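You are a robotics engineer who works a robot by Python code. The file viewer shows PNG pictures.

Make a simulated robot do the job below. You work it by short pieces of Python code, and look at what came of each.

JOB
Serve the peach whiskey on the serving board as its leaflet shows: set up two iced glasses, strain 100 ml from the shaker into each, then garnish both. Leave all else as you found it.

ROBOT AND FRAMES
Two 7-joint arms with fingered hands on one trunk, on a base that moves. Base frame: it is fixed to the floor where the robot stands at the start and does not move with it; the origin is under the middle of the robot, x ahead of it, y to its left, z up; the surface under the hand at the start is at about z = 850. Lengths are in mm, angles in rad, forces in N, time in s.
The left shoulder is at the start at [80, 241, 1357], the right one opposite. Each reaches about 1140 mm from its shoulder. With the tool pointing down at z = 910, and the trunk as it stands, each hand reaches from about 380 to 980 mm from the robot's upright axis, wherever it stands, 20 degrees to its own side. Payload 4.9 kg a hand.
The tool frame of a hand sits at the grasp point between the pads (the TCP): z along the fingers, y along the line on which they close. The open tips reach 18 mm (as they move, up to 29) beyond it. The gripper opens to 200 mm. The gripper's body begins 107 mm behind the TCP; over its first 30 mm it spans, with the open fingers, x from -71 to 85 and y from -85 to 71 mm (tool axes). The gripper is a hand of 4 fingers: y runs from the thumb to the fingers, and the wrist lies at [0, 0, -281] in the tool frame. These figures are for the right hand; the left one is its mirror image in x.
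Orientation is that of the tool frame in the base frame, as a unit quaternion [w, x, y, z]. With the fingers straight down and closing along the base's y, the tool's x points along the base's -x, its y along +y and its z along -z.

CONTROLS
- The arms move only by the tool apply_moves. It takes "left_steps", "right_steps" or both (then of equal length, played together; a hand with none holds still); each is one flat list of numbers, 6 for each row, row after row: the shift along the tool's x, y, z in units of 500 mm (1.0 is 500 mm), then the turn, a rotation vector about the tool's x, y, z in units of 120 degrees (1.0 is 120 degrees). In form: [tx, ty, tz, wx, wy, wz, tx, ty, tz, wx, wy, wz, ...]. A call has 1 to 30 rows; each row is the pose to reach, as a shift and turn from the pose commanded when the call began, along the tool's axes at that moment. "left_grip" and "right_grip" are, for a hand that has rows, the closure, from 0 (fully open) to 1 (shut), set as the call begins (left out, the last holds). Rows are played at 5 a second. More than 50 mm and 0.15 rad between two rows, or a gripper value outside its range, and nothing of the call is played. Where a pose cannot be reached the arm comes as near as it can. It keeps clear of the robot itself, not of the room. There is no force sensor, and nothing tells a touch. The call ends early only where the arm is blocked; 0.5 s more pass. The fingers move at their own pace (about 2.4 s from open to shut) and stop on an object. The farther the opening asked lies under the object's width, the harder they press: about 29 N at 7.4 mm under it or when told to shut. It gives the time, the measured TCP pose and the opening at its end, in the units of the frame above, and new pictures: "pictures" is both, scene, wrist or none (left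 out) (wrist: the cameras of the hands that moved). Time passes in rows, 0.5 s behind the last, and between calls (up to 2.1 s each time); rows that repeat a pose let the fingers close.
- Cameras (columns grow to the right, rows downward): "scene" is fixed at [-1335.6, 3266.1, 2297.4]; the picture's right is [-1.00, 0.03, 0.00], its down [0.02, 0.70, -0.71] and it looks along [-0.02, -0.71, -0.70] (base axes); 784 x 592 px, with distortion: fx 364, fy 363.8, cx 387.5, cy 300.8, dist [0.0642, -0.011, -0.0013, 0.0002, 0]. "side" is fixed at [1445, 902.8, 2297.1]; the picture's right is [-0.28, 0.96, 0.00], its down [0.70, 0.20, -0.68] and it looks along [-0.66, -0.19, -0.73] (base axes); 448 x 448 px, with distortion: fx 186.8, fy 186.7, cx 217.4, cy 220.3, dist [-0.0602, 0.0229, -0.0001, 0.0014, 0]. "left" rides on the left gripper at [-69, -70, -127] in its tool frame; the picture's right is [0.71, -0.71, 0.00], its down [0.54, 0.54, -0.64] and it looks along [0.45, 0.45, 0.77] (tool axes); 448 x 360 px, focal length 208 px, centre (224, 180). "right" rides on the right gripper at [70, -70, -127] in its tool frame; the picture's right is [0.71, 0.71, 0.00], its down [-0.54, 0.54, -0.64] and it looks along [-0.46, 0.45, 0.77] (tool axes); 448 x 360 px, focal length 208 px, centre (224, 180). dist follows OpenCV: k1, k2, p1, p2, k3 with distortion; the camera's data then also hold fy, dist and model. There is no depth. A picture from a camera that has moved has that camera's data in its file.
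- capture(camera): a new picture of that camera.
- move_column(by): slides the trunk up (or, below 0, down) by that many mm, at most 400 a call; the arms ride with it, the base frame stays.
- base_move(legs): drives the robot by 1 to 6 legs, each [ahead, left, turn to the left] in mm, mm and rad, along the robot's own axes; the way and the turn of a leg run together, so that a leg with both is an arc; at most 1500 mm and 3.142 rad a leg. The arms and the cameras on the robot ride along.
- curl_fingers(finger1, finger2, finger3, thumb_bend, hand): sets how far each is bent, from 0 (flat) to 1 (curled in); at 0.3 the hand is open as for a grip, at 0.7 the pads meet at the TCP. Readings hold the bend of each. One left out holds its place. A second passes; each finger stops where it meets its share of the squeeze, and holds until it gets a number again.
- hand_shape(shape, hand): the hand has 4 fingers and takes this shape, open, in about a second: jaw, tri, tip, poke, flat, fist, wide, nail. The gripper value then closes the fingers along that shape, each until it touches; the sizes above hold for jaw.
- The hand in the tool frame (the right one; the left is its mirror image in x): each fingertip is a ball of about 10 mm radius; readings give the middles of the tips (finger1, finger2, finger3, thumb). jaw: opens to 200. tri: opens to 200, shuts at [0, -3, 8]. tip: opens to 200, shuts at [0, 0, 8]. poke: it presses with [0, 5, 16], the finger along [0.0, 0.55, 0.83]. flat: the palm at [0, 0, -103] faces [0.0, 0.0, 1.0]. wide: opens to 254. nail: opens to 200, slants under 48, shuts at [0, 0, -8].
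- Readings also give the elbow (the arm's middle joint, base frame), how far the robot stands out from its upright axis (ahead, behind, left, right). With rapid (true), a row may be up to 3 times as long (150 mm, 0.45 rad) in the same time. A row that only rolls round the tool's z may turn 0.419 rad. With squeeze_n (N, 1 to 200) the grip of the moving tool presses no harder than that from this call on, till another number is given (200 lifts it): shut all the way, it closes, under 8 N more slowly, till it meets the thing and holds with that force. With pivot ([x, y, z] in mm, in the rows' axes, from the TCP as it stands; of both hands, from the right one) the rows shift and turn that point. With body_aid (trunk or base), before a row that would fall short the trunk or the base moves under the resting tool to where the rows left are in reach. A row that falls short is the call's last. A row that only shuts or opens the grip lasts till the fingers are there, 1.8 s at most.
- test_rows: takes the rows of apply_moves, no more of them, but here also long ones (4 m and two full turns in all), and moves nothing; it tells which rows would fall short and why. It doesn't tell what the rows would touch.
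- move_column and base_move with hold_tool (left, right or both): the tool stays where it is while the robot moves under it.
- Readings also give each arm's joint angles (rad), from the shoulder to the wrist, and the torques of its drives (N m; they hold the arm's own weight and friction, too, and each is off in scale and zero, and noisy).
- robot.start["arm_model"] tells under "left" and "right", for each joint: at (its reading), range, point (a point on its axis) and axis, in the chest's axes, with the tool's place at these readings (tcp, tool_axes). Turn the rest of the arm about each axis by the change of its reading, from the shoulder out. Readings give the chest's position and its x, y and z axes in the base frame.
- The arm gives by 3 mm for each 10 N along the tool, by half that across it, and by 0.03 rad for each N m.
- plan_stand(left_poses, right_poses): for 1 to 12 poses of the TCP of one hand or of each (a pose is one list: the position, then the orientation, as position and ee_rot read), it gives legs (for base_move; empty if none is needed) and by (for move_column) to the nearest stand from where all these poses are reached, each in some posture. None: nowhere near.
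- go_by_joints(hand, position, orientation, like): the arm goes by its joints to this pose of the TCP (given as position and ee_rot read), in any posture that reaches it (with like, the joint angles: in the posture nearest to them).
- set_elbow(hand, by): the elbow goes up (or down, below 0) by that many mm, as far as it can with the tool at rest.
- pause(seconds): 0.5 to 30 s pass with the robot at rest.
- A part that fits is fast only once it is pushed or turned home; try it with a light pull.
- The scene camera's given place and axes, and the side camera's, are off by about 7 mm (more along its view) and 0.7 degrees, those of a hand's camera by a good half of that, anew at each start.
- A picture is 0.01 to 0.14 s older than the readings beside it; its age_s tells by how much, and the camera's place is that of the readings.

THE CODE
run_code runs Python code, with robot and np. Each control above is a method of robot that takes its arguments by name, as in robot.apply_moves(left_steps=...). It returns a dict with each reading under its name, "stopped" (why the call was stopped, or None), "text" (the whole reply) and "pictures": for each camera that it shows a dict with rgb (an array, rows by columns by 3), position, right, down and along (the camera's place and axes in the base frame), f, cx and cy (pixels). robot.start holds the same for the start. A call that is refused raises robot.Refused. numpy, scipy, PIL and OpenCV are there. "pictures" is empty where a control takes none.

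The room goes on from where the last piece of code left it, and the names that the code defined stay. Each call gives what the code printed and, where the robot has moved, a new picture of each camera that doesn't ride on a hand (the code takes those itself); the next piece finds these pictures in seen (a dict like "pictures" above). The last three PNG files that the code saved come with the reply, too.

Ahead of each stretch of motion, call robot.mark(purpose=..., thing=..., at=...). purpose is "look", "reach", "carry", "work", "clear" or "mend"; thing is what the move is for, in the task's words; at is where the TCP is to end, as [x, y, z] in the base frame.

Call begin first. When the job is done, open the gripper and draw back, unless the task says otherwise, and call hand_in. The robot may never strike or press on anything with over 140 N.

Request:
begin()

```text
The code runs in /workdir/runs/start0.
time: 0.0
left_position: [494.2, 59.9, 1043.3]
left_ee_rot: [0.0, 0.001, 1.0, 0.001]
left_opening: 199.6
left_shape: jaw
left_bend: [0.3, 0.3, 0.3, 0.3]
left_fingertips: [[-110.3, 0.0, 8.2], [0.4, 110.8, 8.4], [109.9, 0.5, 8.5], [0.2, -110.1, 7.5]]
left_joint angles: [-1.463, 1.293, 1.492, 2.248, -1.396, -1.803, 0.817]
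left_joint torques: [-1.66, 17.15, -14.12, 2.73, -0.43, 0.56, 0.33]
left_elbow: [167.4, -180.3, 1238.5]
right_position: [569.2, -370.6, 1074.3]
right_ee_rot: [0.0, -0.001, 1.0, 0.001]
right_opening: 200.1
right_shape: jaw
right_bend: [0.3, 0.3, 0.3, 0.3]
right_fingertips: [[109.3, 0.1, 8.0], [-0.1, 109.9, 7.4], [-109.3, 0.7, 7.7], [0.4, -109.9, 7.6]]
right_joint angles: [1.23, 1.365, -1.429, 2.101, 1.457, -1.796, -0.726]
right_joint torques: [1.06, 27.3, 15.61, 2.38, 0.26, -0.21, 0.1]
right_elbow: [264.2, -640.7, 1269.4]
trunk travel left (down, up): [-375.0, 465.0]
robot x, y, heading: [-0.6, -1.8, 0.002]
stands out: [689.0, 300.0, 323.0, 733.0]
chest position: [5.5, -4.1, 1357.6]
chest axes: [[1.0, 0.0, -0.0033], [0.0, 1.0, 0.0031], [0.0033, -0.0031, 1.0]]
at 0 s; pictures: scene, side
```

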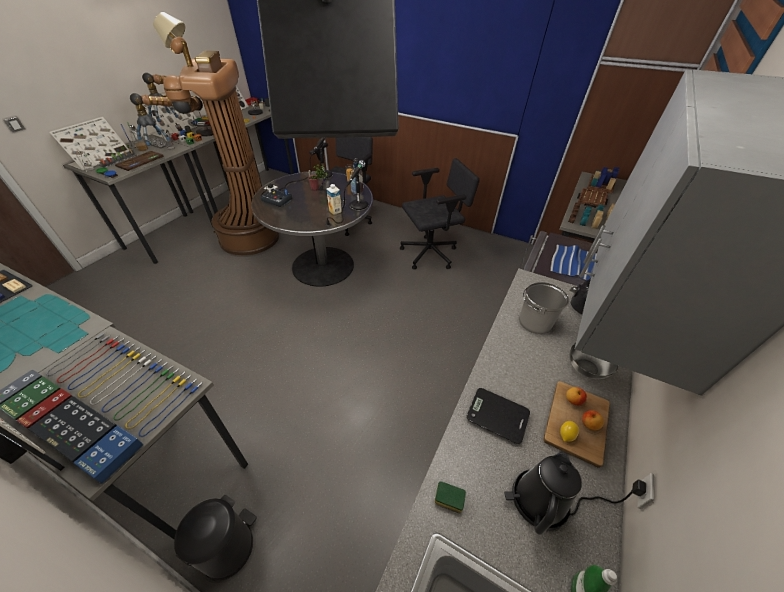

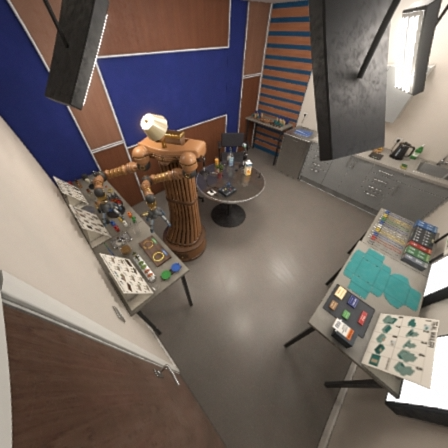

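```python
from PIL import Image
import cv2
print(robot.start.keys())
P={}
for c in ['scene','side','left','right']:
    r=robot.capture(camera=c)
    P[c]=r['pictures'][c]
    print(c,{k:v for k,v in P[c].items() if k!='rgb'})
def up(a,s): return Image.fromarray(a).resize((int(a.shape[1]*s),int(a.shape[0]*s)),Image.LANCZOS)
up(P['left']['rgb'],2.5).save('l.png')
up(P['right']['rgb'],2.5).save('r.png')
up(P['side']['rgb'][150:330,40:220],6).save('s.png')
print(robot.start['arm_model'])
```

```text
dict_keys(['stopped', 'text', 'time', 'left_position', 'left_ee_rot', 'left_opening', 'left_shape', 'left_bend', 'left_fingertips', 'left_joint angles', 'left_joint torques', 'left_elbow', 'right_position', 'right_ee_rot', 'right_opening', 'right_shape', 'right_bend', 'right_fingertips', 'right_joint angles', 'right_joint torques', 'right_elbow', 'trunk travel left (down, up)', 'robot x, y, heading', 'stands out', 'chest position', 'chest axes', 'pictures', 'arm_model'])
scene {'position': array([-1335.6,  3266.1,  2297.4]), 'right': array([-0.9995,  0.031 ,  0.    ]), 'down': array([ 0.0217,  0.699 , -0.7148]), 'along': array([-0.0221, -0.7144, -0.6994]), 'f': 364.0, 'cx': 387.5, 'cy': 300.8, 'fy': 363.8, 'dist': array([ 0.0642, -0.011 , -0.0013,  0.0002,  0.    ]), 'model': 'radial', 'age_s': 0.093}
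side {'position': array([1445. ,  902.8, 2297.1]), 'right': array([-0.2797,  0.9601,  0.    ]), 'down': array([ 0.7014,  0.2043, -0.6829]), 'along': array([-0.6556, -0.191 , -0.7305]), 'f': 186.8, 'cx': 217.4, 'cy': 220.3, 'fy': 186.7, 'dist': array([-0.0602,  0.0229, -0.0001,  0.0014,  0.    ]), 'model': 'radial', 'age_s': 0.062}
left {'position': array([ 563.2,   -9.3, 1169.2]), 'right': array([-0.7069, -0.7073,  0.0016]), 'down': array([-0.54  ,  0.5411,  0.6447]), 'along': array([-0.4569,  0.4548, -0.7645]), 'f': 208.3, 'cx': 224.0, 'cy': 180.0, 'age_s': 0.035}
right {'position': array([ 498.4, -440.4, 1200.9]), 'right': array([-7.070e-01,  7.072e-01,  7.000e-04]), 'down': array([0.5417, 0.541 , 0.6434]), 'along': array([ 0.4546,  0.4552, -0.7656]), 'f': 208.3, 'cx': 224.0, 'cy': 180.0, 'age_s': 0.042}
{'left': {'at': [-1.46241, 1.29294, 1.49208, 2.24781, -1.39557, -1.80345, 0.81681], 'range': [[-1.8675, 1.8675], [-1.15192, 2.16421], [-2.56563, 2.56563], [0.03491, 2.56563], [-2.86234, 2.86234], [-2.00713, 2.00713], [-3.00197, 3.00197]], 'point': [[75.1, 245.5, 110.0], [75.5, 245.1, -0.4], [89.6, 116.7, -36.7], [163.5, -179.2, -118.3], [286.3, -119.7, -94.5], [485.1, 67.5, -29.6], [485.5, 67.1, -99.6]], 'axis': [[-0.0033, 0.0031, 1.0], [-0.9941, -0.1082, -0.003], [-0.105, 0.9568, 0.271], [-0.0517, -0.2774, 0.9594], [-0.7083, -0.667, -0.2311], [0.6842, -0.7293, 0.0077], [-0.0057, 0.0052, 1.0]], 'slides': [False, False, False, False, False, False, False], 'tcp': [486.7, 66.0, -310.3], 'tool_axes': [[-1.0, 0.0004, -0.0057], [0.0004, 1.0, -0.0052], [0.0057, -0.0052, -1.0]]}, 'right': {'at': [1.22976, 1.36432, -1.42925, 2.10138, 1.4577, -1.79559, -0.72676], 'range': [[-1.8675, 1.8675], [-1.15192, 2.16421], [-2.56563, 2.56563], [0.03491, 2.56563], [-2.86234, 2.86234], [-2.00713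, 2.00713], [-3.00197, 3.00197]], 'point': [[75.1, -236.4, 111.4], [75.5, -236.8, 1.1], [119.5, -360.6, -25.8], [261.2, -636.9, -83.0], [378.1, -567.1, -57.8], [559.6, -362.3, 4.7], [560.0, -362.7, -65.3]], 'axis': [[0.0033, -0.0031, -1.0], [-0.9424, -0.3345, -0.0021], [0.3281, -0.923, -0.2011], [-0.0683, -0.2355, 0.9695], [0.6466, 0.7296, 0.2227], [0.7472, -0.6645, 0.0076], [0.0055, -0.0051, -1.0]], 'slides': [False, False, False, False, False, False, False], 'tcp': [561.1, -363.8, -276.0], 'tool_axes': [[-1.0, 0.0001, -0.0055], [0.0002, 1.0, -0.0051], [0.0055, -0.0051, -1.0]]}}
at 0 s; pictures: l.png, r.png, s.png
```

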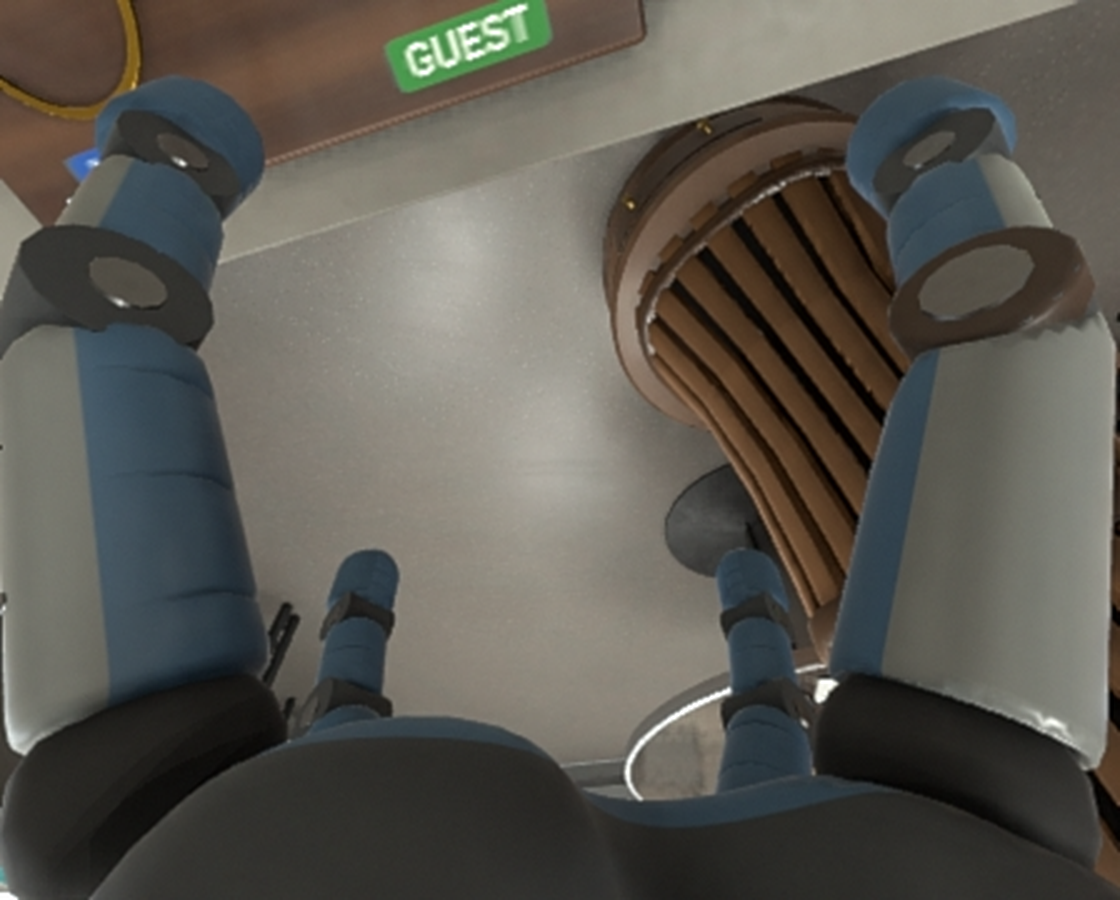

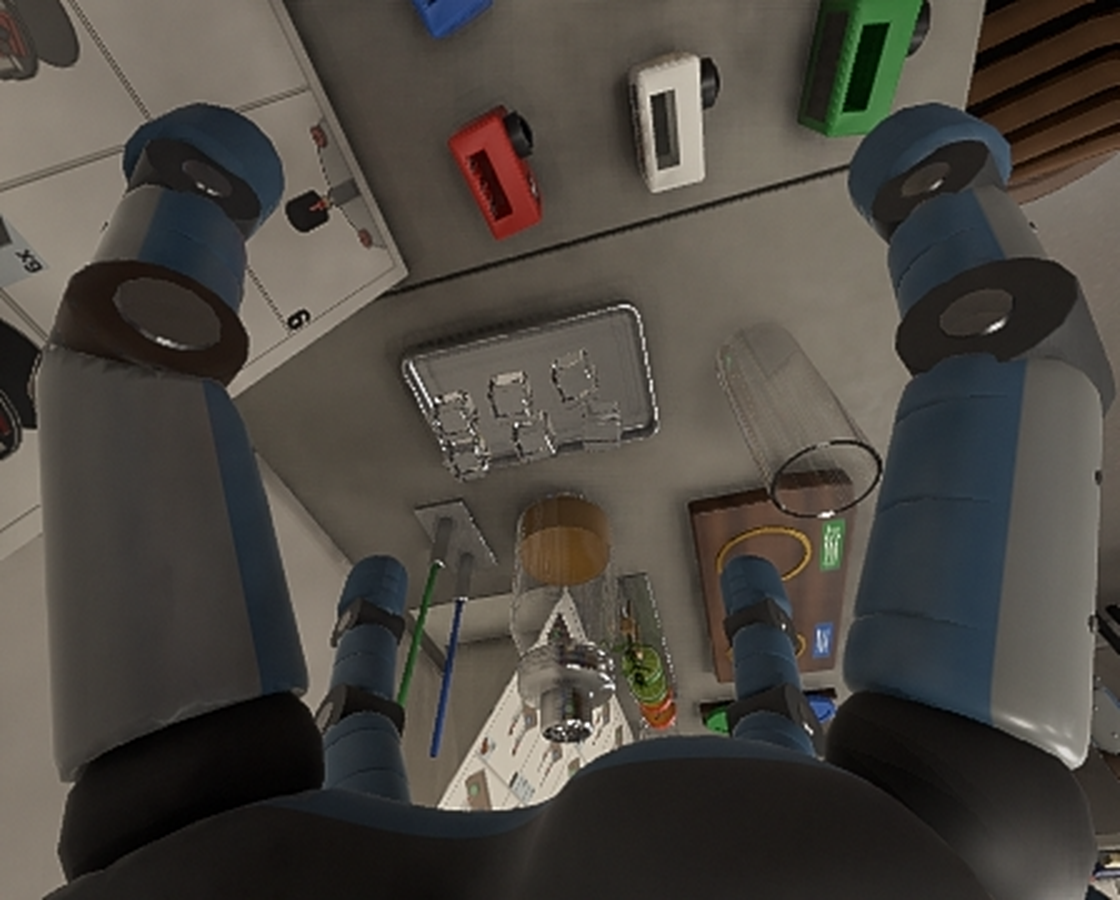

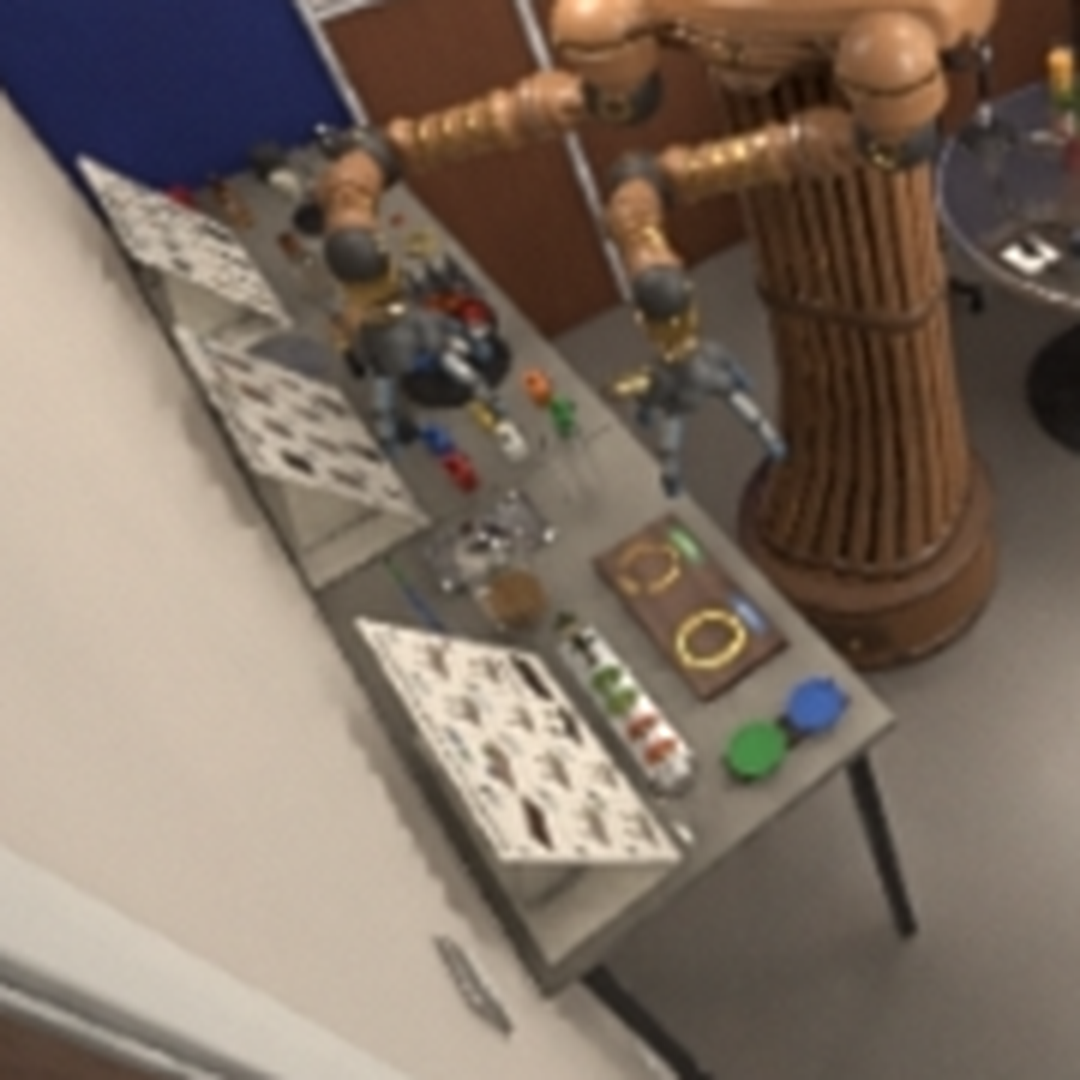

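```python
from scipy.spatial.transform import Rotation as Rot
def ray(c,u,v):
    fy=c.get('fy',c['f'])
    if 'dist' in c:
        K=np.array([[c['f'],0,c['cx']],[0,fy,c['cy']],[0,0,1]])
        p=cv2.undistortPoints(np.array([[[u,v]]],float),K,np.array(c['dist']))[0,0]
    else: p=[(u-c['cx'])/c['f'],(v-c['cy'])/fy]
    d=np.array(c['right'])*p[0]+np.array(c['down'])*p[1]+np.array(c['along'])
    return d/np.linalg.norm(d)
def hit(c,u,v,z=850):
    d=ray(c,u,v); o=np.array(c['position']); return o+d*(z-o[2])/d[2]
def proj(c,p):
    p=np.atleast_2d(np.array(p,float))-c['position']
    q=np.stack([p@c['right'],p@c['down'],p@c['along']],1)
    fy=c.get('fy',c['f'])
    K=np.array([[c['f'],0,c['cx']],[0,fy,c['cy']],[0,0,1]])
    return cv2.projectPoints(q,np.zeros(3),np.zeros(3),K,np.array(c.get('dist',np.zeros(5))))[0][:,0]
def tri(obs):
    A=np.zeros((3,3));b=np.zeros(3)
    for c,u,v in obs:
        d=ray(c,u,v);M=np.eye(3)-np.outer(d,d);A+=M;b+=M@c['position']
    p=np.linalg.solve(A,b)
    return p,[np.round(proj(c,p)[0]-[u,v],1) for c,u,v in obs]
np.set_printoptions(precision=1,suppress=True)
up(P['scene']['rgb'][90:210,40:220],6).save('sc.png')
S=P['side']
def sp(x,y,z=850): return hit(S,40+(x+.5)/6-.5,150+(y+.5)/6-.5,z)
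for n,(x,y) in dict(ring1=(648,568),ring2=(710,640),blue=(817,706),green=(755,750),tray0=(570,625),tray1=(675,785),shaker=(515,600),ice=(490,545),leafBL=(678,857),leafBR=(545,652),tablec=(895,718),tableb=(548,990)).items(): print(n,sp(x,y))
Rr=P['right']
def rp(x,y,z=850): return hit(Rr,(x+.5)/2.5-.5,(y+.5)/2.5-.5,z)
for n,(x,y) in dict(ring1=(765,553),glass=(755,355),shaker=(563,525),ice=(530,385),straw=(455,535),tray0=(635,580)).items(): print(n,rp(x,y))
```

```text
ring1 [634.  -28.8 850. ]
ring2 [725.2 131.7 850. ]
blue [780.2 334.1 850. ]
green [868.6 279.4 850. ]
tray0 [763.9 -89.4 850. ]
tray1 [948.2 197.  850. ]
shaker [ 749.2 -199.5  850. ]
ice [ 668.5 -304.   850. ]
leafBL [1037.1  251.1  850. ]
leafBR [816.9 -99.1 850. ]
tablec [765.8 449.3 850. ]
tableb [1232.9  179.6  850. ]
ring1 [654.2  20.2 850. ]
glass [ 534.6 -194.4  850. ]
shaker [ 773.8 -161.6  850. ]
ice [ 675.7 -297.4  850. ]
straw [ 862.1 -228.7  850. ]
tray0 [781.2 -40.6 850. ]
at 0 s; pictures: sc.png
```

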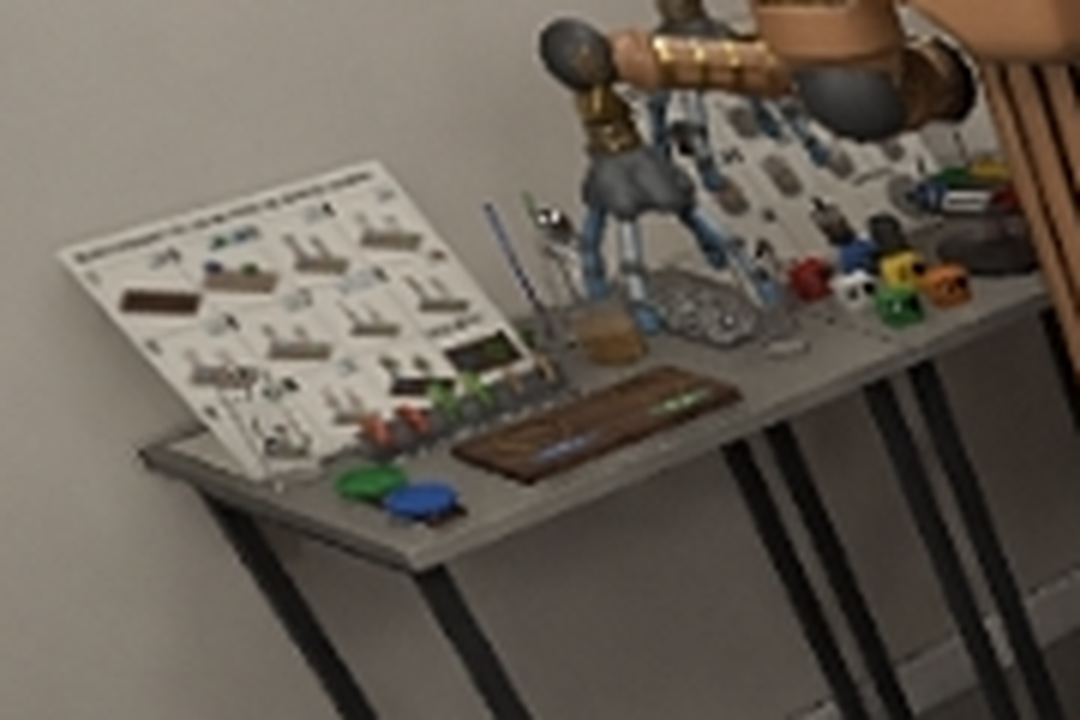

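```python
C=P['scene']
def so(x,y): return (S,40+(x+.5)/6-.5,150+(y+.5)/6-.5)
def co(x,y): return (C,40+(x+.5)/6-.5,90+(y+.5)/6-.5)
def ro(x,y): return (Rr,(x+.5)/2.5-.5,(y+.5)/2.5-.5)
print('TL',tri([so(503,860),co(57,253)]))
print('TR',tri([so(357,620),co(376,160)]))
print('BL',tri([so(680,857),co(258,478)]))
print('blue',tri([so(817,706),co(421,499)]))
print('green',tri([so(755,750),co(372,482)]))
print('corner',tri([so(895,718),co(418,560)]))
print('cornerb',tri([so(548,990),co(140,452)]))
print('shaker top',tri([ro(566,730),co(548,215)]))
print('shaker top',tri([ro(566,730),so(488,542)]))
print('straw blue',tri([ro(435,755),co(490,205)]))
print('guest',tri([ro(832,545),co(678,403),so(685,545),(P['left'],468/2.5,45/2.5)]))
print('guest',tri([ro(832,545),(P['left'],468/2.5,45/2.5)]))
print('red',tri([ro(495,170),co(810,275),so(460,470)]))
up(Rr['rgb'][110:330,140:380],5).save('r.png')
```

```text
TL (array([1169.8,  200.2, 1160.1]), [array([-1.2, -2.5]), array([-1.5,  1.8])])
TR (array([ 964.3, -161.8, 1155.7]), [array([-1.2, -2.4]), array([-0.9,  2.2])])
BL (array([1042.6,  266.7,  904.4]), [array([-0.7, -1.5]), array([-1.1,  1.2])])
blue (array([796.5, 345.5, 912.2]), [array([-0.8, -1.7]), array([-1.2,  1.6])])
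green (array([882.4, 293.6, 911.7]), [array([-0.8, -1.6]), array([-1.1,  1.4])])
corner (array([768.6, 447.3, 879.5]), [array([-0.8, -1.5]), array([-1.2,  1.4])])
cornerb (array([1231.5,  193.9,  904.4]), [array([-0.8, -1.9]), array([-1.3,  1.3])])
shaker top (array([ 758.9, -185.9, 1077.6]), [array([-4.8, 14.7]), array([2.5, 2.4])])
shaker top (array([ 771.5, -154.1, 1042.1]), [array([ 3. , -0.6]), array([-0.7,  0.2])])
straw blue (array([ 855.3, -219.7, 1076.7]), [array([-5.8, 13.8]), array([2.3, 2.6])])
guest (array([591.1,  19.5, 894.4]), [array([2.7, 5.9]), array([1.4, 2.7]), array([-0.7, -1.3]), array([ -3.3, -12.8])])
guest (array([587.9,  27.4, 871.8]), [array([ 1.6, -0.7]), array([-2.5, -3.7])])
red (array([ 568.4, -418.2,  915.4]), [array([-0.9,  5.3]), array([0.1, 2.1]), array([-1. , -1.7])])
at 0 s; pictures: r.png
```

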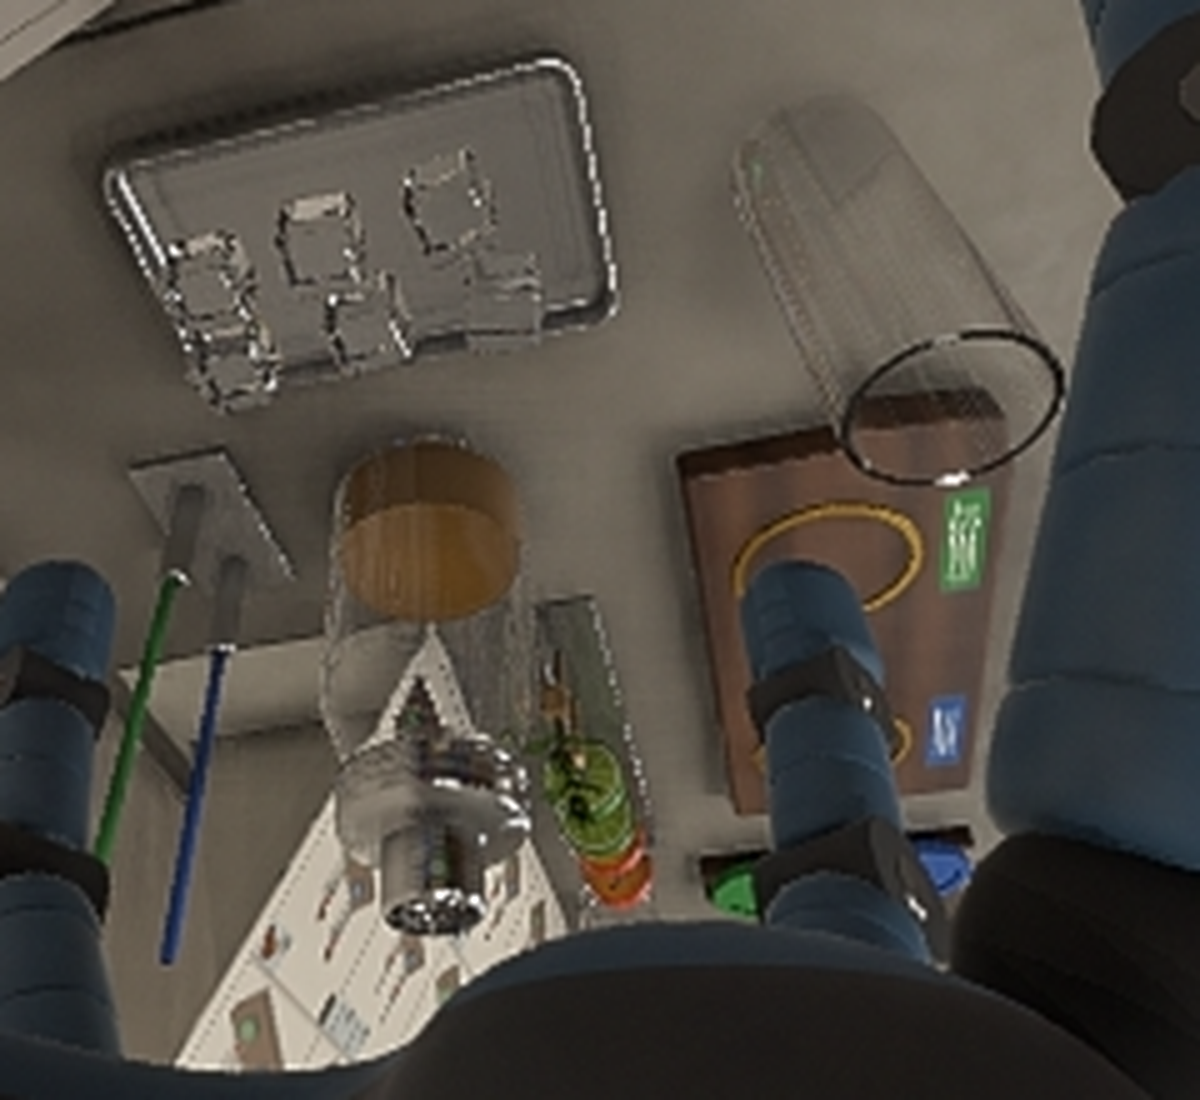

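```python
from scipy.spatial.transform import Slerp
from scipy.interpolate import CubicSpline, PchipInterpolator
Lc=P['left']
def lp(x,y,z=850): return hit(Lc,(x+.5)/2.5-.5,(y+.5)/2.5-.5,z)
e1,e2=lp(225,263),lp(1075,3); print(e1,e2,np.degrees(np.arctan2(*(e1-e2)[1::-1])), rp(975,50))
for z in (950,975,1000,1025,1050): print(z,rp(825,478,z),np.linalg.norm(rp(770,490,z)-rp(882,465,z)))
print(rp(760,365))
ST={}
def upd(r):
    for k,v in r.items():
        if k not in('pictures','text'): ST[k]=v
    return r
upd(robot.start)
def q2R(q): return Rot.from_quat([q[1],q[2],q[3],q[0]])
def R2q(R):
    q=R.as_quat(); return [float(q[3]),float(q[0]),float(q[1]),float(q[2])]
def pose(h): return np.array(ST[h+'_position'],float),q2R(ST[h+'_ee_rot'])
CMD={h:pose(h) for h in('left','right')}
def mkR(z,y):
    z=np.array(z,float);z/=np.linalg.norm(z);y=np.array(y,float);y-=z*(y@z);y/=np.linalg.norm(y)
    return Rot.from_matrix(np.stack([np.cross(y,z),y,z],1))
def path(start,wps,step=40,astep=0.13,n=None,ease=True):
    pts=[start]+list(wps)
    d=[max(np.linalg.norm(np.array(b[0])-a[0])/step,(a[1].inv()*b[1]).magnitude()/astep,1e-3) for a,b in zip(pts,pts[1:])]
    s=np.r_[0,np.cumsum(d)]
    pos=PchipInterpolator(s,np.array([p[0] for p in pts],float)) if len(pts)>2 else (lambda u:np.array(pts[0][0])+(np.array(pts[1][0],float)-pts[0][0])*u/s[-1])
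    sl=Slerp(s,Rot.concatenate([p[1] for p in pts]))
    N=n or max(1,int(np.ceil(s[-1]+(1 if ease and s[-1]>2 else 0))))
    while True:
        w=np.ones(N)
        if ease and N>=4: w[0]=.6;w[-1]=.45
        u=np.minimum(np.cumsum(w)/w.sum()*s[-1],s[-1])
        out=[(np.array(pos(x)),sl(x)) for x in u]
        pp=[start]+out
        if all(np.linalg.norm(b[0]-a[0])<49 and (a[1].inv()*b[1]).magnitude()<0.147 for a,b in zip(pp,pp[1:])): return out
        N+=1
def rows(start,ps):
    p0,R0=start;o=[]
    for p,R in ps: o+=list(R0.inv().apply(np.array(p)-p0)/500)+list((R0.inv()*R).as_rotvec()/np.radians(120))
    return [float(x) for x in o]
def test(h,ps):
    ps=list(ps)
    if len(ps)>30: ps=[ps[int(round(i))] for i in np.linspace(0,len(ps)-1,30)]
    return robot.test_rows(**{h+'_steps':rows(CMD[h],ps)})['text']
def play(left=None,right=None,lg=None,rg=None,**kw):
    D={h:list(v) for h,v in(('left',left),('right',right)) if v}
    N=max(len(v) for v in D.values())
    for v in D.values(): v+= [v[-1]]*(N-len(v))
    nch=int(np.ceil(N/30));sz=int(np.ceil(N/nch))
    for i in range(0,N,sz):
        a={h+'_steps':rows(CMD[h],v[i:i+sz]) for h,v in D.items()}
        if i==0:
            if lg is not None:a['left_grip']=lg
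            if rg is not None:a['right_grip']=rg
        r=upd(robot.apply_moves(**a,**kw))
        if r['stopped']:
            print('STOPPED',r['stopped'],r['text'])
            for h in D: CMD[h]=pose(h)
            return r
        for h,v in D.items(): CMD[h]=v[i:i+sz][-1]
    for h in D:
        p,R=pose(h)
        print(h,'t',r['time'],'pos',p,'err',p-CMD[h][0],'rot err %.3f'%(R.inv()*CMD[h][1]).magnitude(),'open',r[h+'_opening'],'q',r[h+'_joint angles'],'elbow',r[h+'_elbow'])
    return r
def cap(c):
    r=upd(robot.capture(camera=c)); return r['pictures'][c]
```

```text
[625.1 219.6 850. ] [ 395.8 -181.1  850. ] 60.223239222397616 [ 352.3 -272.9  850. ]
950 [ 541.  -151.5  950. ] 70.08426416712919
975 [ 536.7 -180.3  975. ] 63.100977582122255
1000 [ 532.5 -209.1 1000. ] 56.117690997115474
1025 [ 528.3 -237.9 1025. ] 49.134404412108545
1050 [ 524.  -266.6 1050. ] 42.1511178271016
[ 536.6 -184.   850. ]
at 0 s; pictures: none, as the robot has not moved
```

```python
robot.mark(purpose="reach",thing="the drink set on the table",at=[623,91,1043])
r=upd(robot.base_move(legs=[[86,322,-0.524]]))
print(r['text'])
CMD={h:pose(h) for h in('left','right')}
L1=cap('left');R1=cap('right')
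up(L1['rgb'],2.5).save('l.png');up(R1['rgb'],2.5).save('r.png')
```

```text
time: 2.7
left_position: [622.4, 93.0, 1042.8]
left_ee_rot: [-0.001, 0.258, 0.966, 0.002]
left_opening: 199.6
left_shape: jaw
left_bend: [0.3, 0.3, 0.3, 0.3]
left_fingertips: [[-110.3, 0.0, 8.2], [0.4, 110.8, 8.4], [109.9, 0.5, 8.5], [0.2, -110.1, 7.5]]
left_joint angles: [-1.461, 1.293, 1.492, 2.246, -1.396, -1.803, 0.817]
left_joint torques: [-2.54, 16.62, -13.68, 2.2, -0.38, 0.57, 0.37]
left_elbow: [217.2, 45.0, 1239.3]
right_position: [473.3, -316.9, 1075.3]
right_ee_rot: [-0.001, 0.257, 0.966, 0.001]
right_opening: 200.1
right_shape: jaw
right_bend: [0.3, 0.3, 0.3, 0.3]
right_fingertips: [[109.3, 0.1, 8.0], [-0.1, 109.9, 7.4], [-109.3, 0.7, 7.7], [0.4, -109.9, 7.6]]
right_joint angles: [1.229, 1.365, -1.429, 2.1, 1.459, -1.796, -0.728]
right_joint torques: [1.56, 27.38, 15.51, 1.03, 0.15, -0.1, -0.04]
right_elbow: [77.4, -401.3, 1273.7]
trunk travel left (down, up): [-375.0, 465.0]
robot x, y, heading: [164.0, 284.9, -0.517]
stands out: [689.0, 300.0, 324.0, 732.0]
chest position: [167.3, 281.7, 1357.4]
chest axes: [[0.8675, -0.4974, -0.0034], [0.4974, 0.8675, 0.0025], [0.0017, -0.0039, 1.0]]
at 3 s; pictures: scene, side, l.png, r.png
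```

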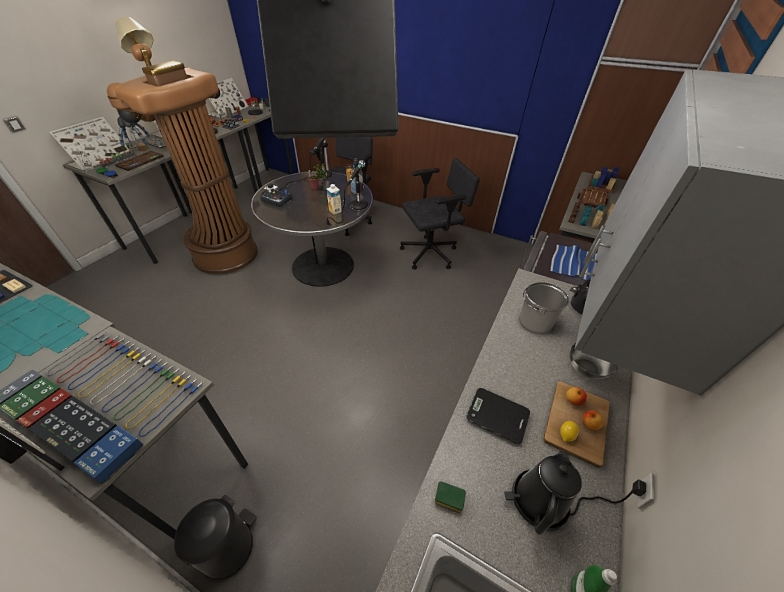

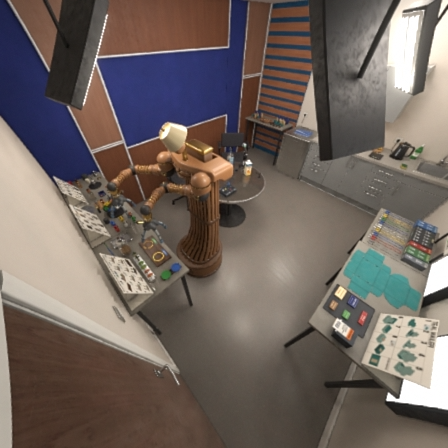

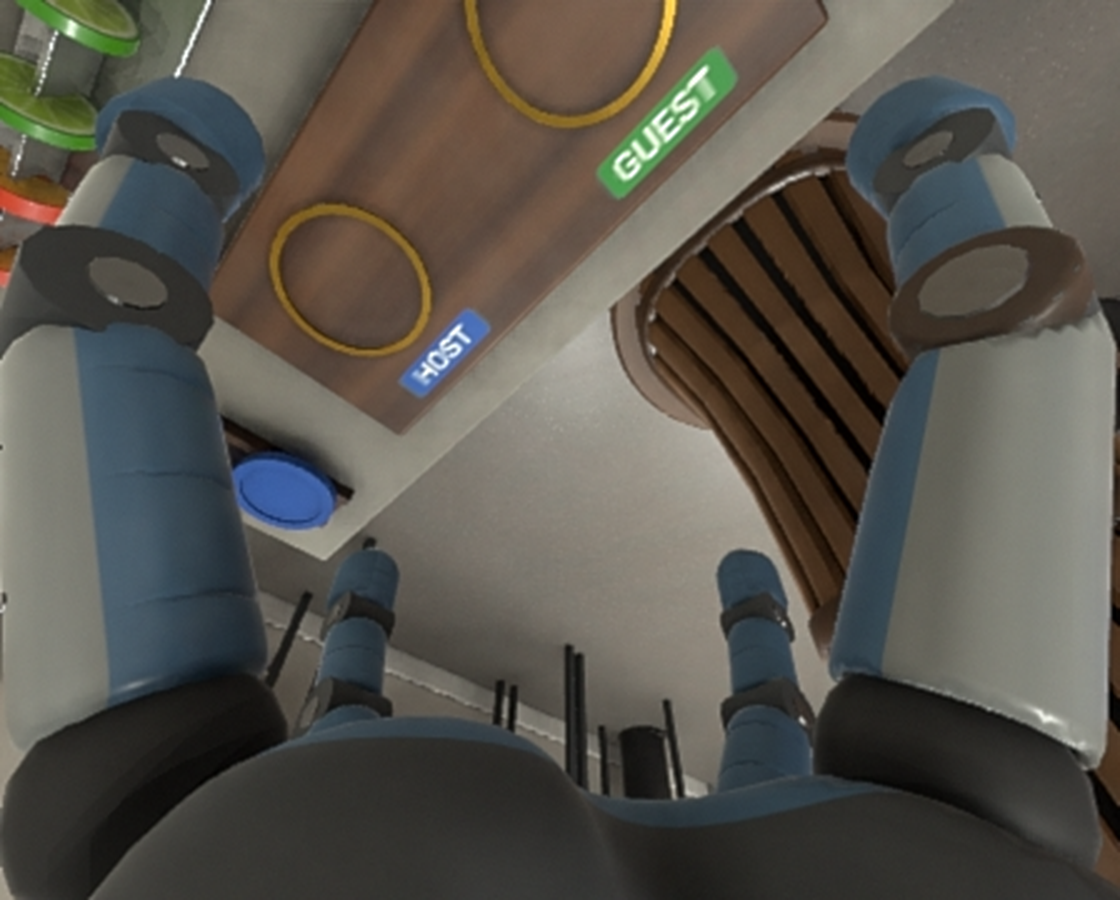

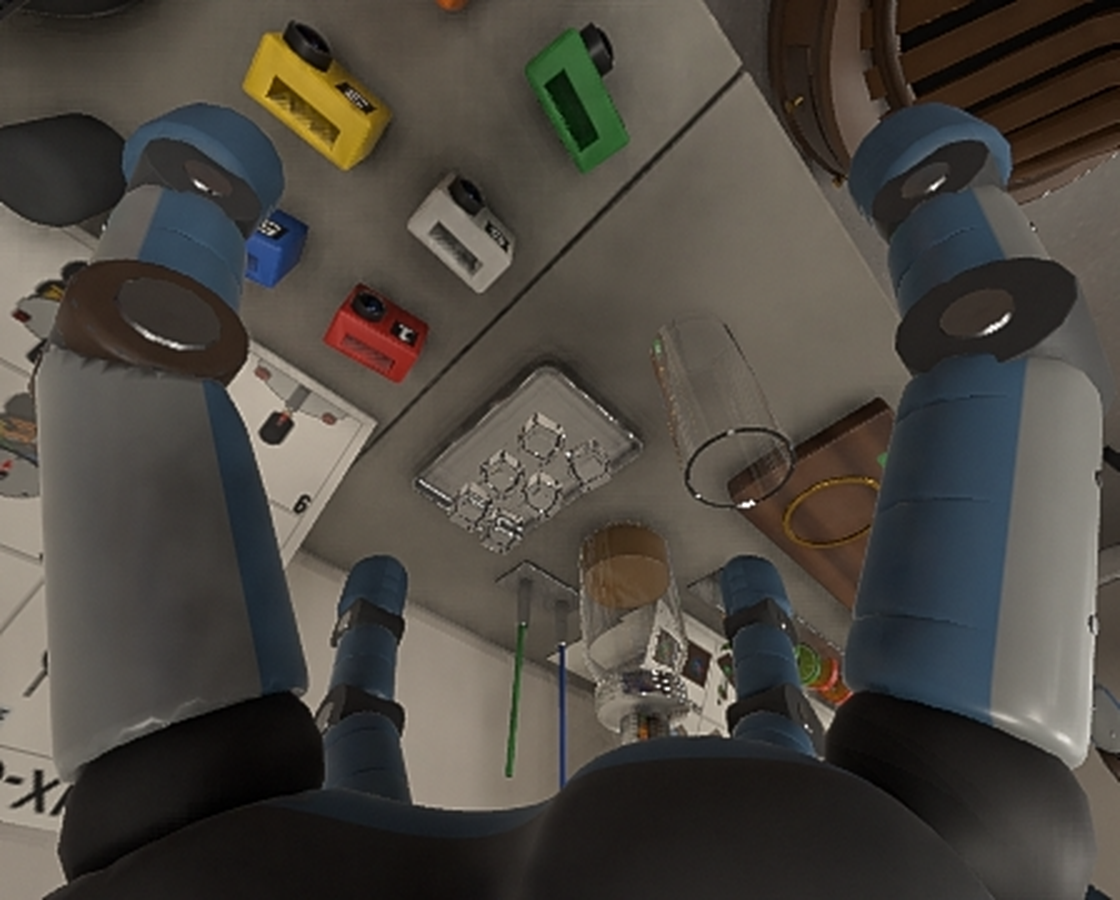

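```python
nv=np.array([np.cos(np.radians(-30)),np.sin(np.radians(-30)),0]);tv=np.array([-nv[1],nv[0],0]);uv=np.array([0,0,1.])
TB=np.stack([nv,tv,uv],1)
def T(n,t,z): return TB@np.array([n,t,z],float)
def iT(p): return np.array(p,float)@TB
camoff={'left':np.array([-69,-70,-127.]),'right':np.array([70,-70,-127.])}
def fakecam(h,p,R):
    s=1 if h=='left' else -1
    return dict(position=p+R.apply(camoff[h]),right=R.apply([.7071,-.7071*s,0]),down=R.apply([.541*s,.541,-.644]),along=R.apply([.455*s,.455,.765]),f=208.3,cx=224.,cy=180.)
leaf=[T(772,735,852),T(772,322,852),T(910,322,1125),T(910,735,1125)]
pit,yaw=np.radians(24),np.radians(-15)
z=T(np.cos(pit)*np.cos(yaw),np.cos(pit)*np.sin(yaw),-np.sin(pit))
Rl=mkR(z,tv)
pl=T(620,540,1185)-Rl.apply(camoff['left'])
print(iT(pl),proj(fakecam('left',pl,Rl),leaf))
ps=path(CMD['left'],[(pl,Rl)])
print(len(ps),test('left',ps))
```

```text
[ 718.2  578.  1063.8] [[ 217.9  244.9]
 [ 421.1   66.6]
 [ 295.5 -251.7]
 [  44.2  142.7]]
10 every row is in reach
left fingertips at the last pose, as now bent (base frame): [[956.0, 116.0, 1162.0], [990.0, 219.0, 1051.0], [876.0, 161.0, 962.0], [842.0, 58.0, 1073.0]]
at 3 s; pictures: scene, side
```

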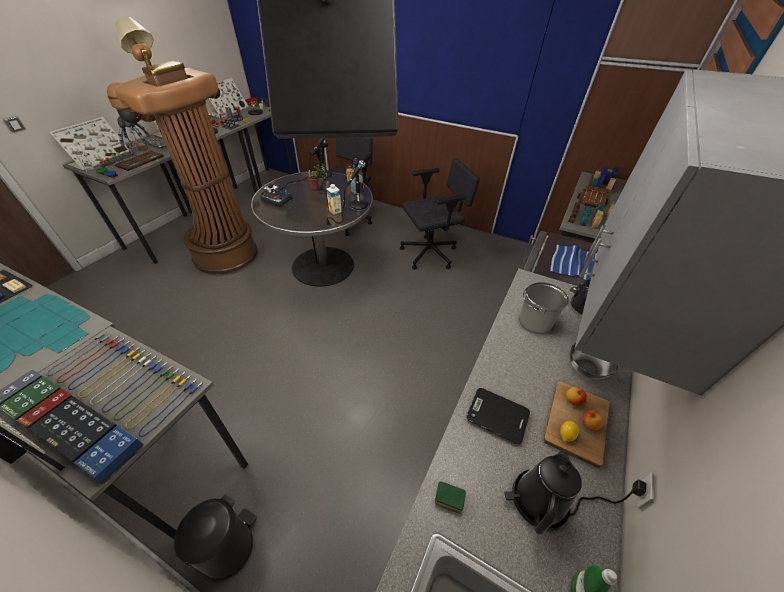

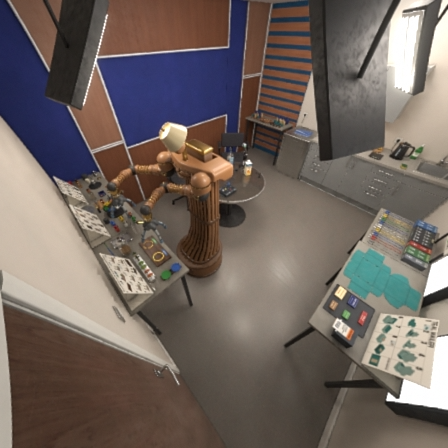

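```python
def campose(h,cp,along,right):
    a=np.array(along,float);a/=np.linalg.norm(a);r=np.array(right,float);r-=a*(r@a);r/=np.linalg.norm(r)
    c=fakecam(h,np.zeros(3),Rot.identity())
    M=np.stack([c['right'],c['down'],c['along']],1)
    R=Rot.from_matrix(np.stack([r,np.cross(a,r),a],1)@np.linalg.inv(M))
    return np.array(cp)-R.apply(camoff[h]),R
el=np.radians(50)
pl,Rl=campose('left',T(585,530,1170),T(np.cos(el),0,-np.sin(el)),-tv)
print(iT(pl),proj(fakecam('left',pl,Rl),leaf))
ps=path(CMD['left'],[(pl,Rl)])
print(len(ps),test('left',ps))
print([iT(pl+Rl.apply(x)) for x in ST['left_fingertips']])
```

```text
[ 693.2  530.7 1051.3] [[106.6 215. ]
 [343.1 215. ]
 [402.1  -8.4]
 [ 48.5  -8.4]]
14 every row is in reach
left fingertips at the last pose, as now bent (base frame): [[923.0, 172.0, 1128.0], [900.0, 185.0, 975.0], [822.0, 50.0, 975.0], [845.0, 37.0, 1128.0]]
[array([ 714.7,  608.7, 1126.7]), array([687.9, 608.8, 972.4]), array([688.1, 453.3, 972.9]), array([ 713.9,  452.7, 1126.6])]
at 3 s; pictures: scene, side
```

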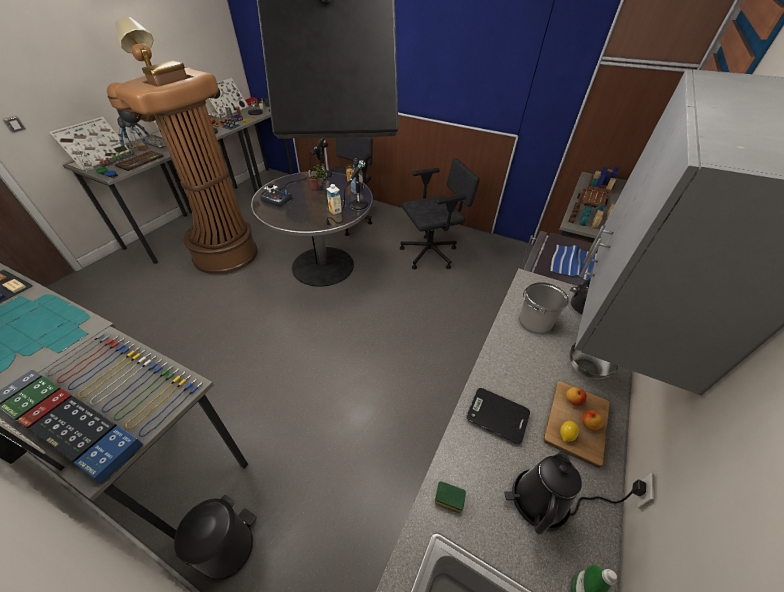

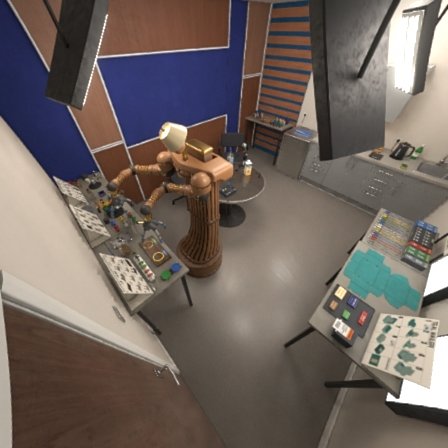

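```python
el=np.radians(47)
pl,Rl=campose('left',T(580,530,1170),T(np.cos(el),0,-np.sin(el)),-tv)
robot.mark(purpose="look",thing="the leaflet",at=list(pl))
r=play(left=path(CMD['left'],[(pl,Rl)]))
L2=cap('left')
up(L2['rgb'],3).save('l.png')
```

```text
left t 6.6 pos [ 866.3  114.1 1059.1] err [-0.3  1.6  2. ] rot err 0.002 open 199.6 q [-1.415, 1.086, 2.108, 2.304, 0.585, -1.038, 0.829] elbow [246.0, 82.6, 1128.8]
at 7 s; pictures: scene, side, l.png
```

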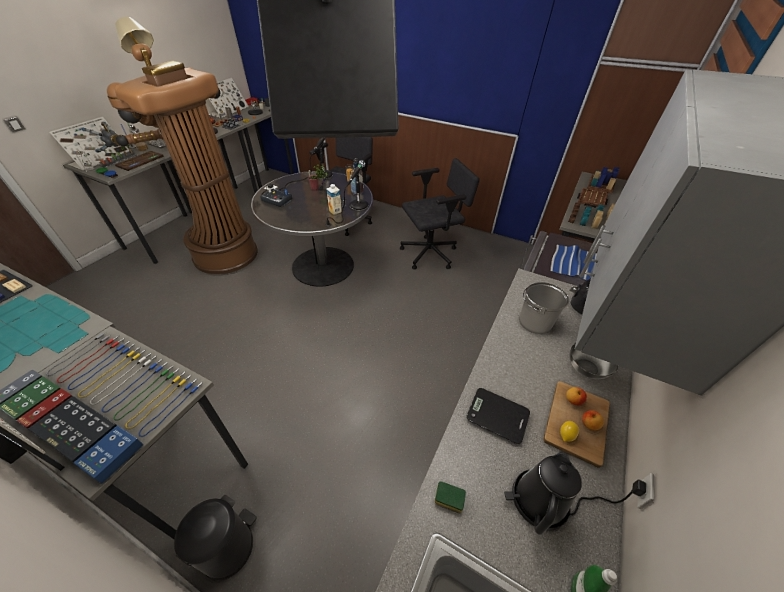

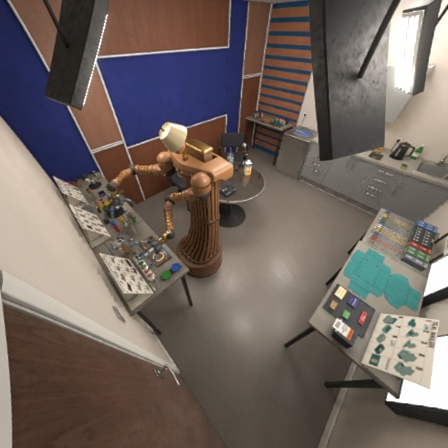

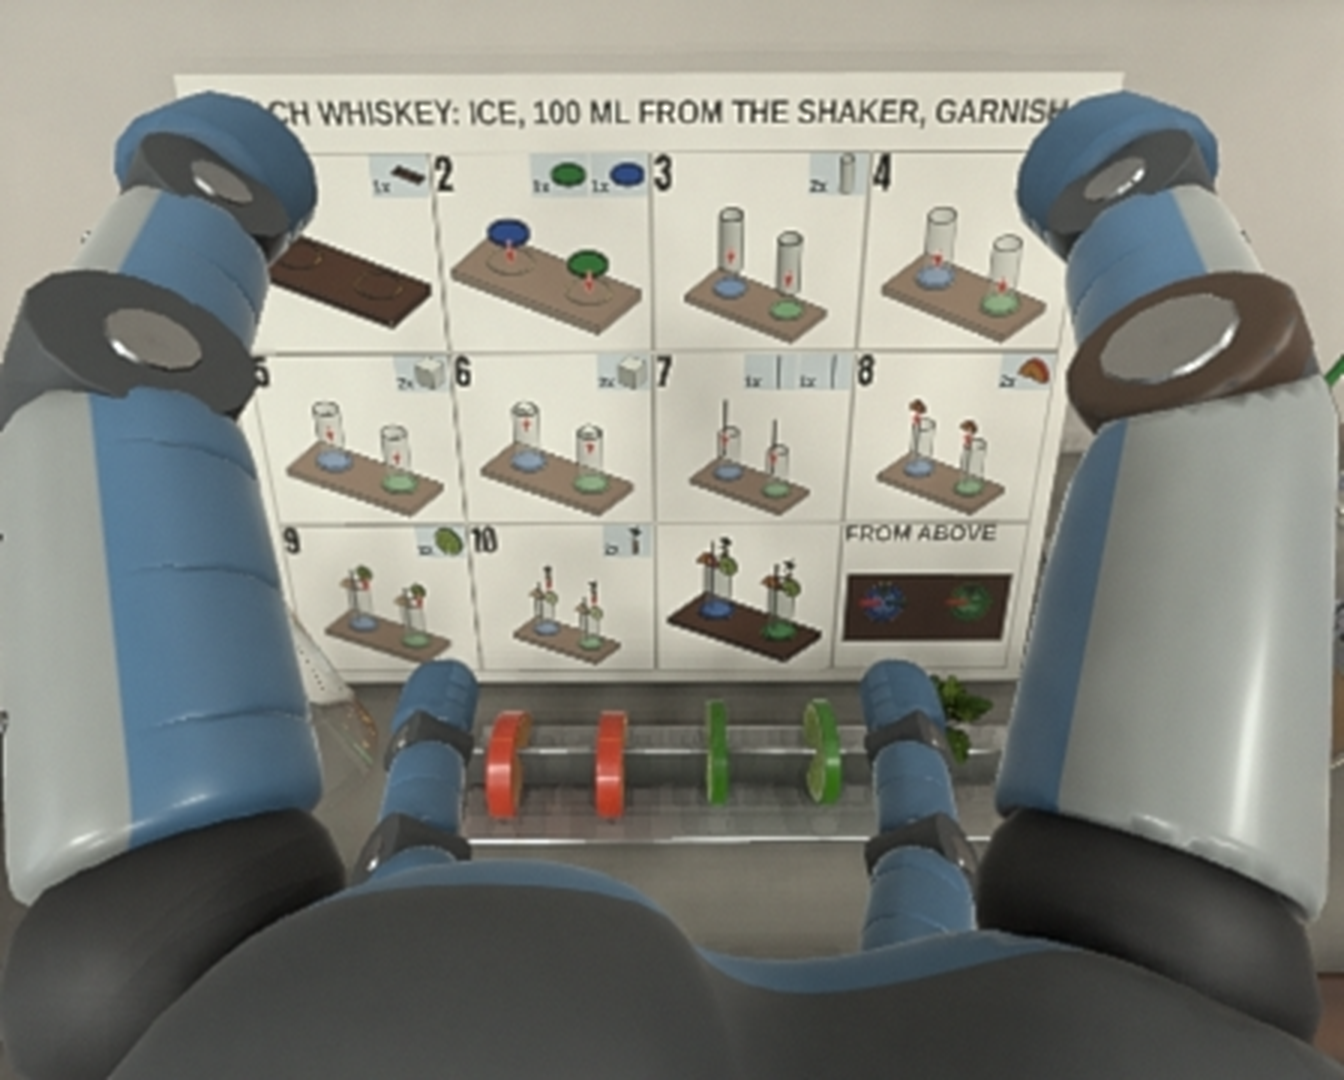

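```python
def capn(c,n=6):
    cs=[cap(c) for i in range(n)]
    o=dict(cs[0]);o['rgb']=np.mean([x['rgb'] for x in cs],0).round().astype(np.uint8);return o
L2=capn('left')
def crop(c,x0,y0,x1,y1,s,name,grid=0,marks=None):
    im=Image.fromarray(c['rgb'][y0:y1,x0:x1]).resize((int((x1-x0)*s),int((y1-y0)*s)),Image.BICUBIC)
    a=np.array(im)
    if grid:
        for x in range(-(-x0//grid)*grid,x1,grid):
            X=int((x-x0+.5)*s);cv2.line(a,(X,0),(X,8),(255,255,0),1);cv2.putText(a,str(x),(X-12,22),0,.42,(255,255,0),1)
        for y in range(-(-y0//grid)*grid,y1,grid):
            Y=int((y-y0+.5)*s);cv2.line(a,(0,Y),(8,Y),(255,255,0),1);cv2.putText(a,str(y),(10,Y+4),0,.42,(255,255,0),1)
    if marks is not None:
        for u,v in proj(c,np.array(marks)):
            if abs(u)<5000 and abs(v)<5000: cv2.circle(a,(int(round((u-x0+.5)*s-.5)),int(round((v-y0+.5)*s-.5))),1,(255,0,255),-1)
    Image.fromarray(a).save(name)
crop(L2,212,112,356,228,9,'a.png')
crop(L2,88,112,232,228,9,'b.png')
print(ST['time'])
```

```text
6.6
at 7 s; pictures: a.png, b.png
```

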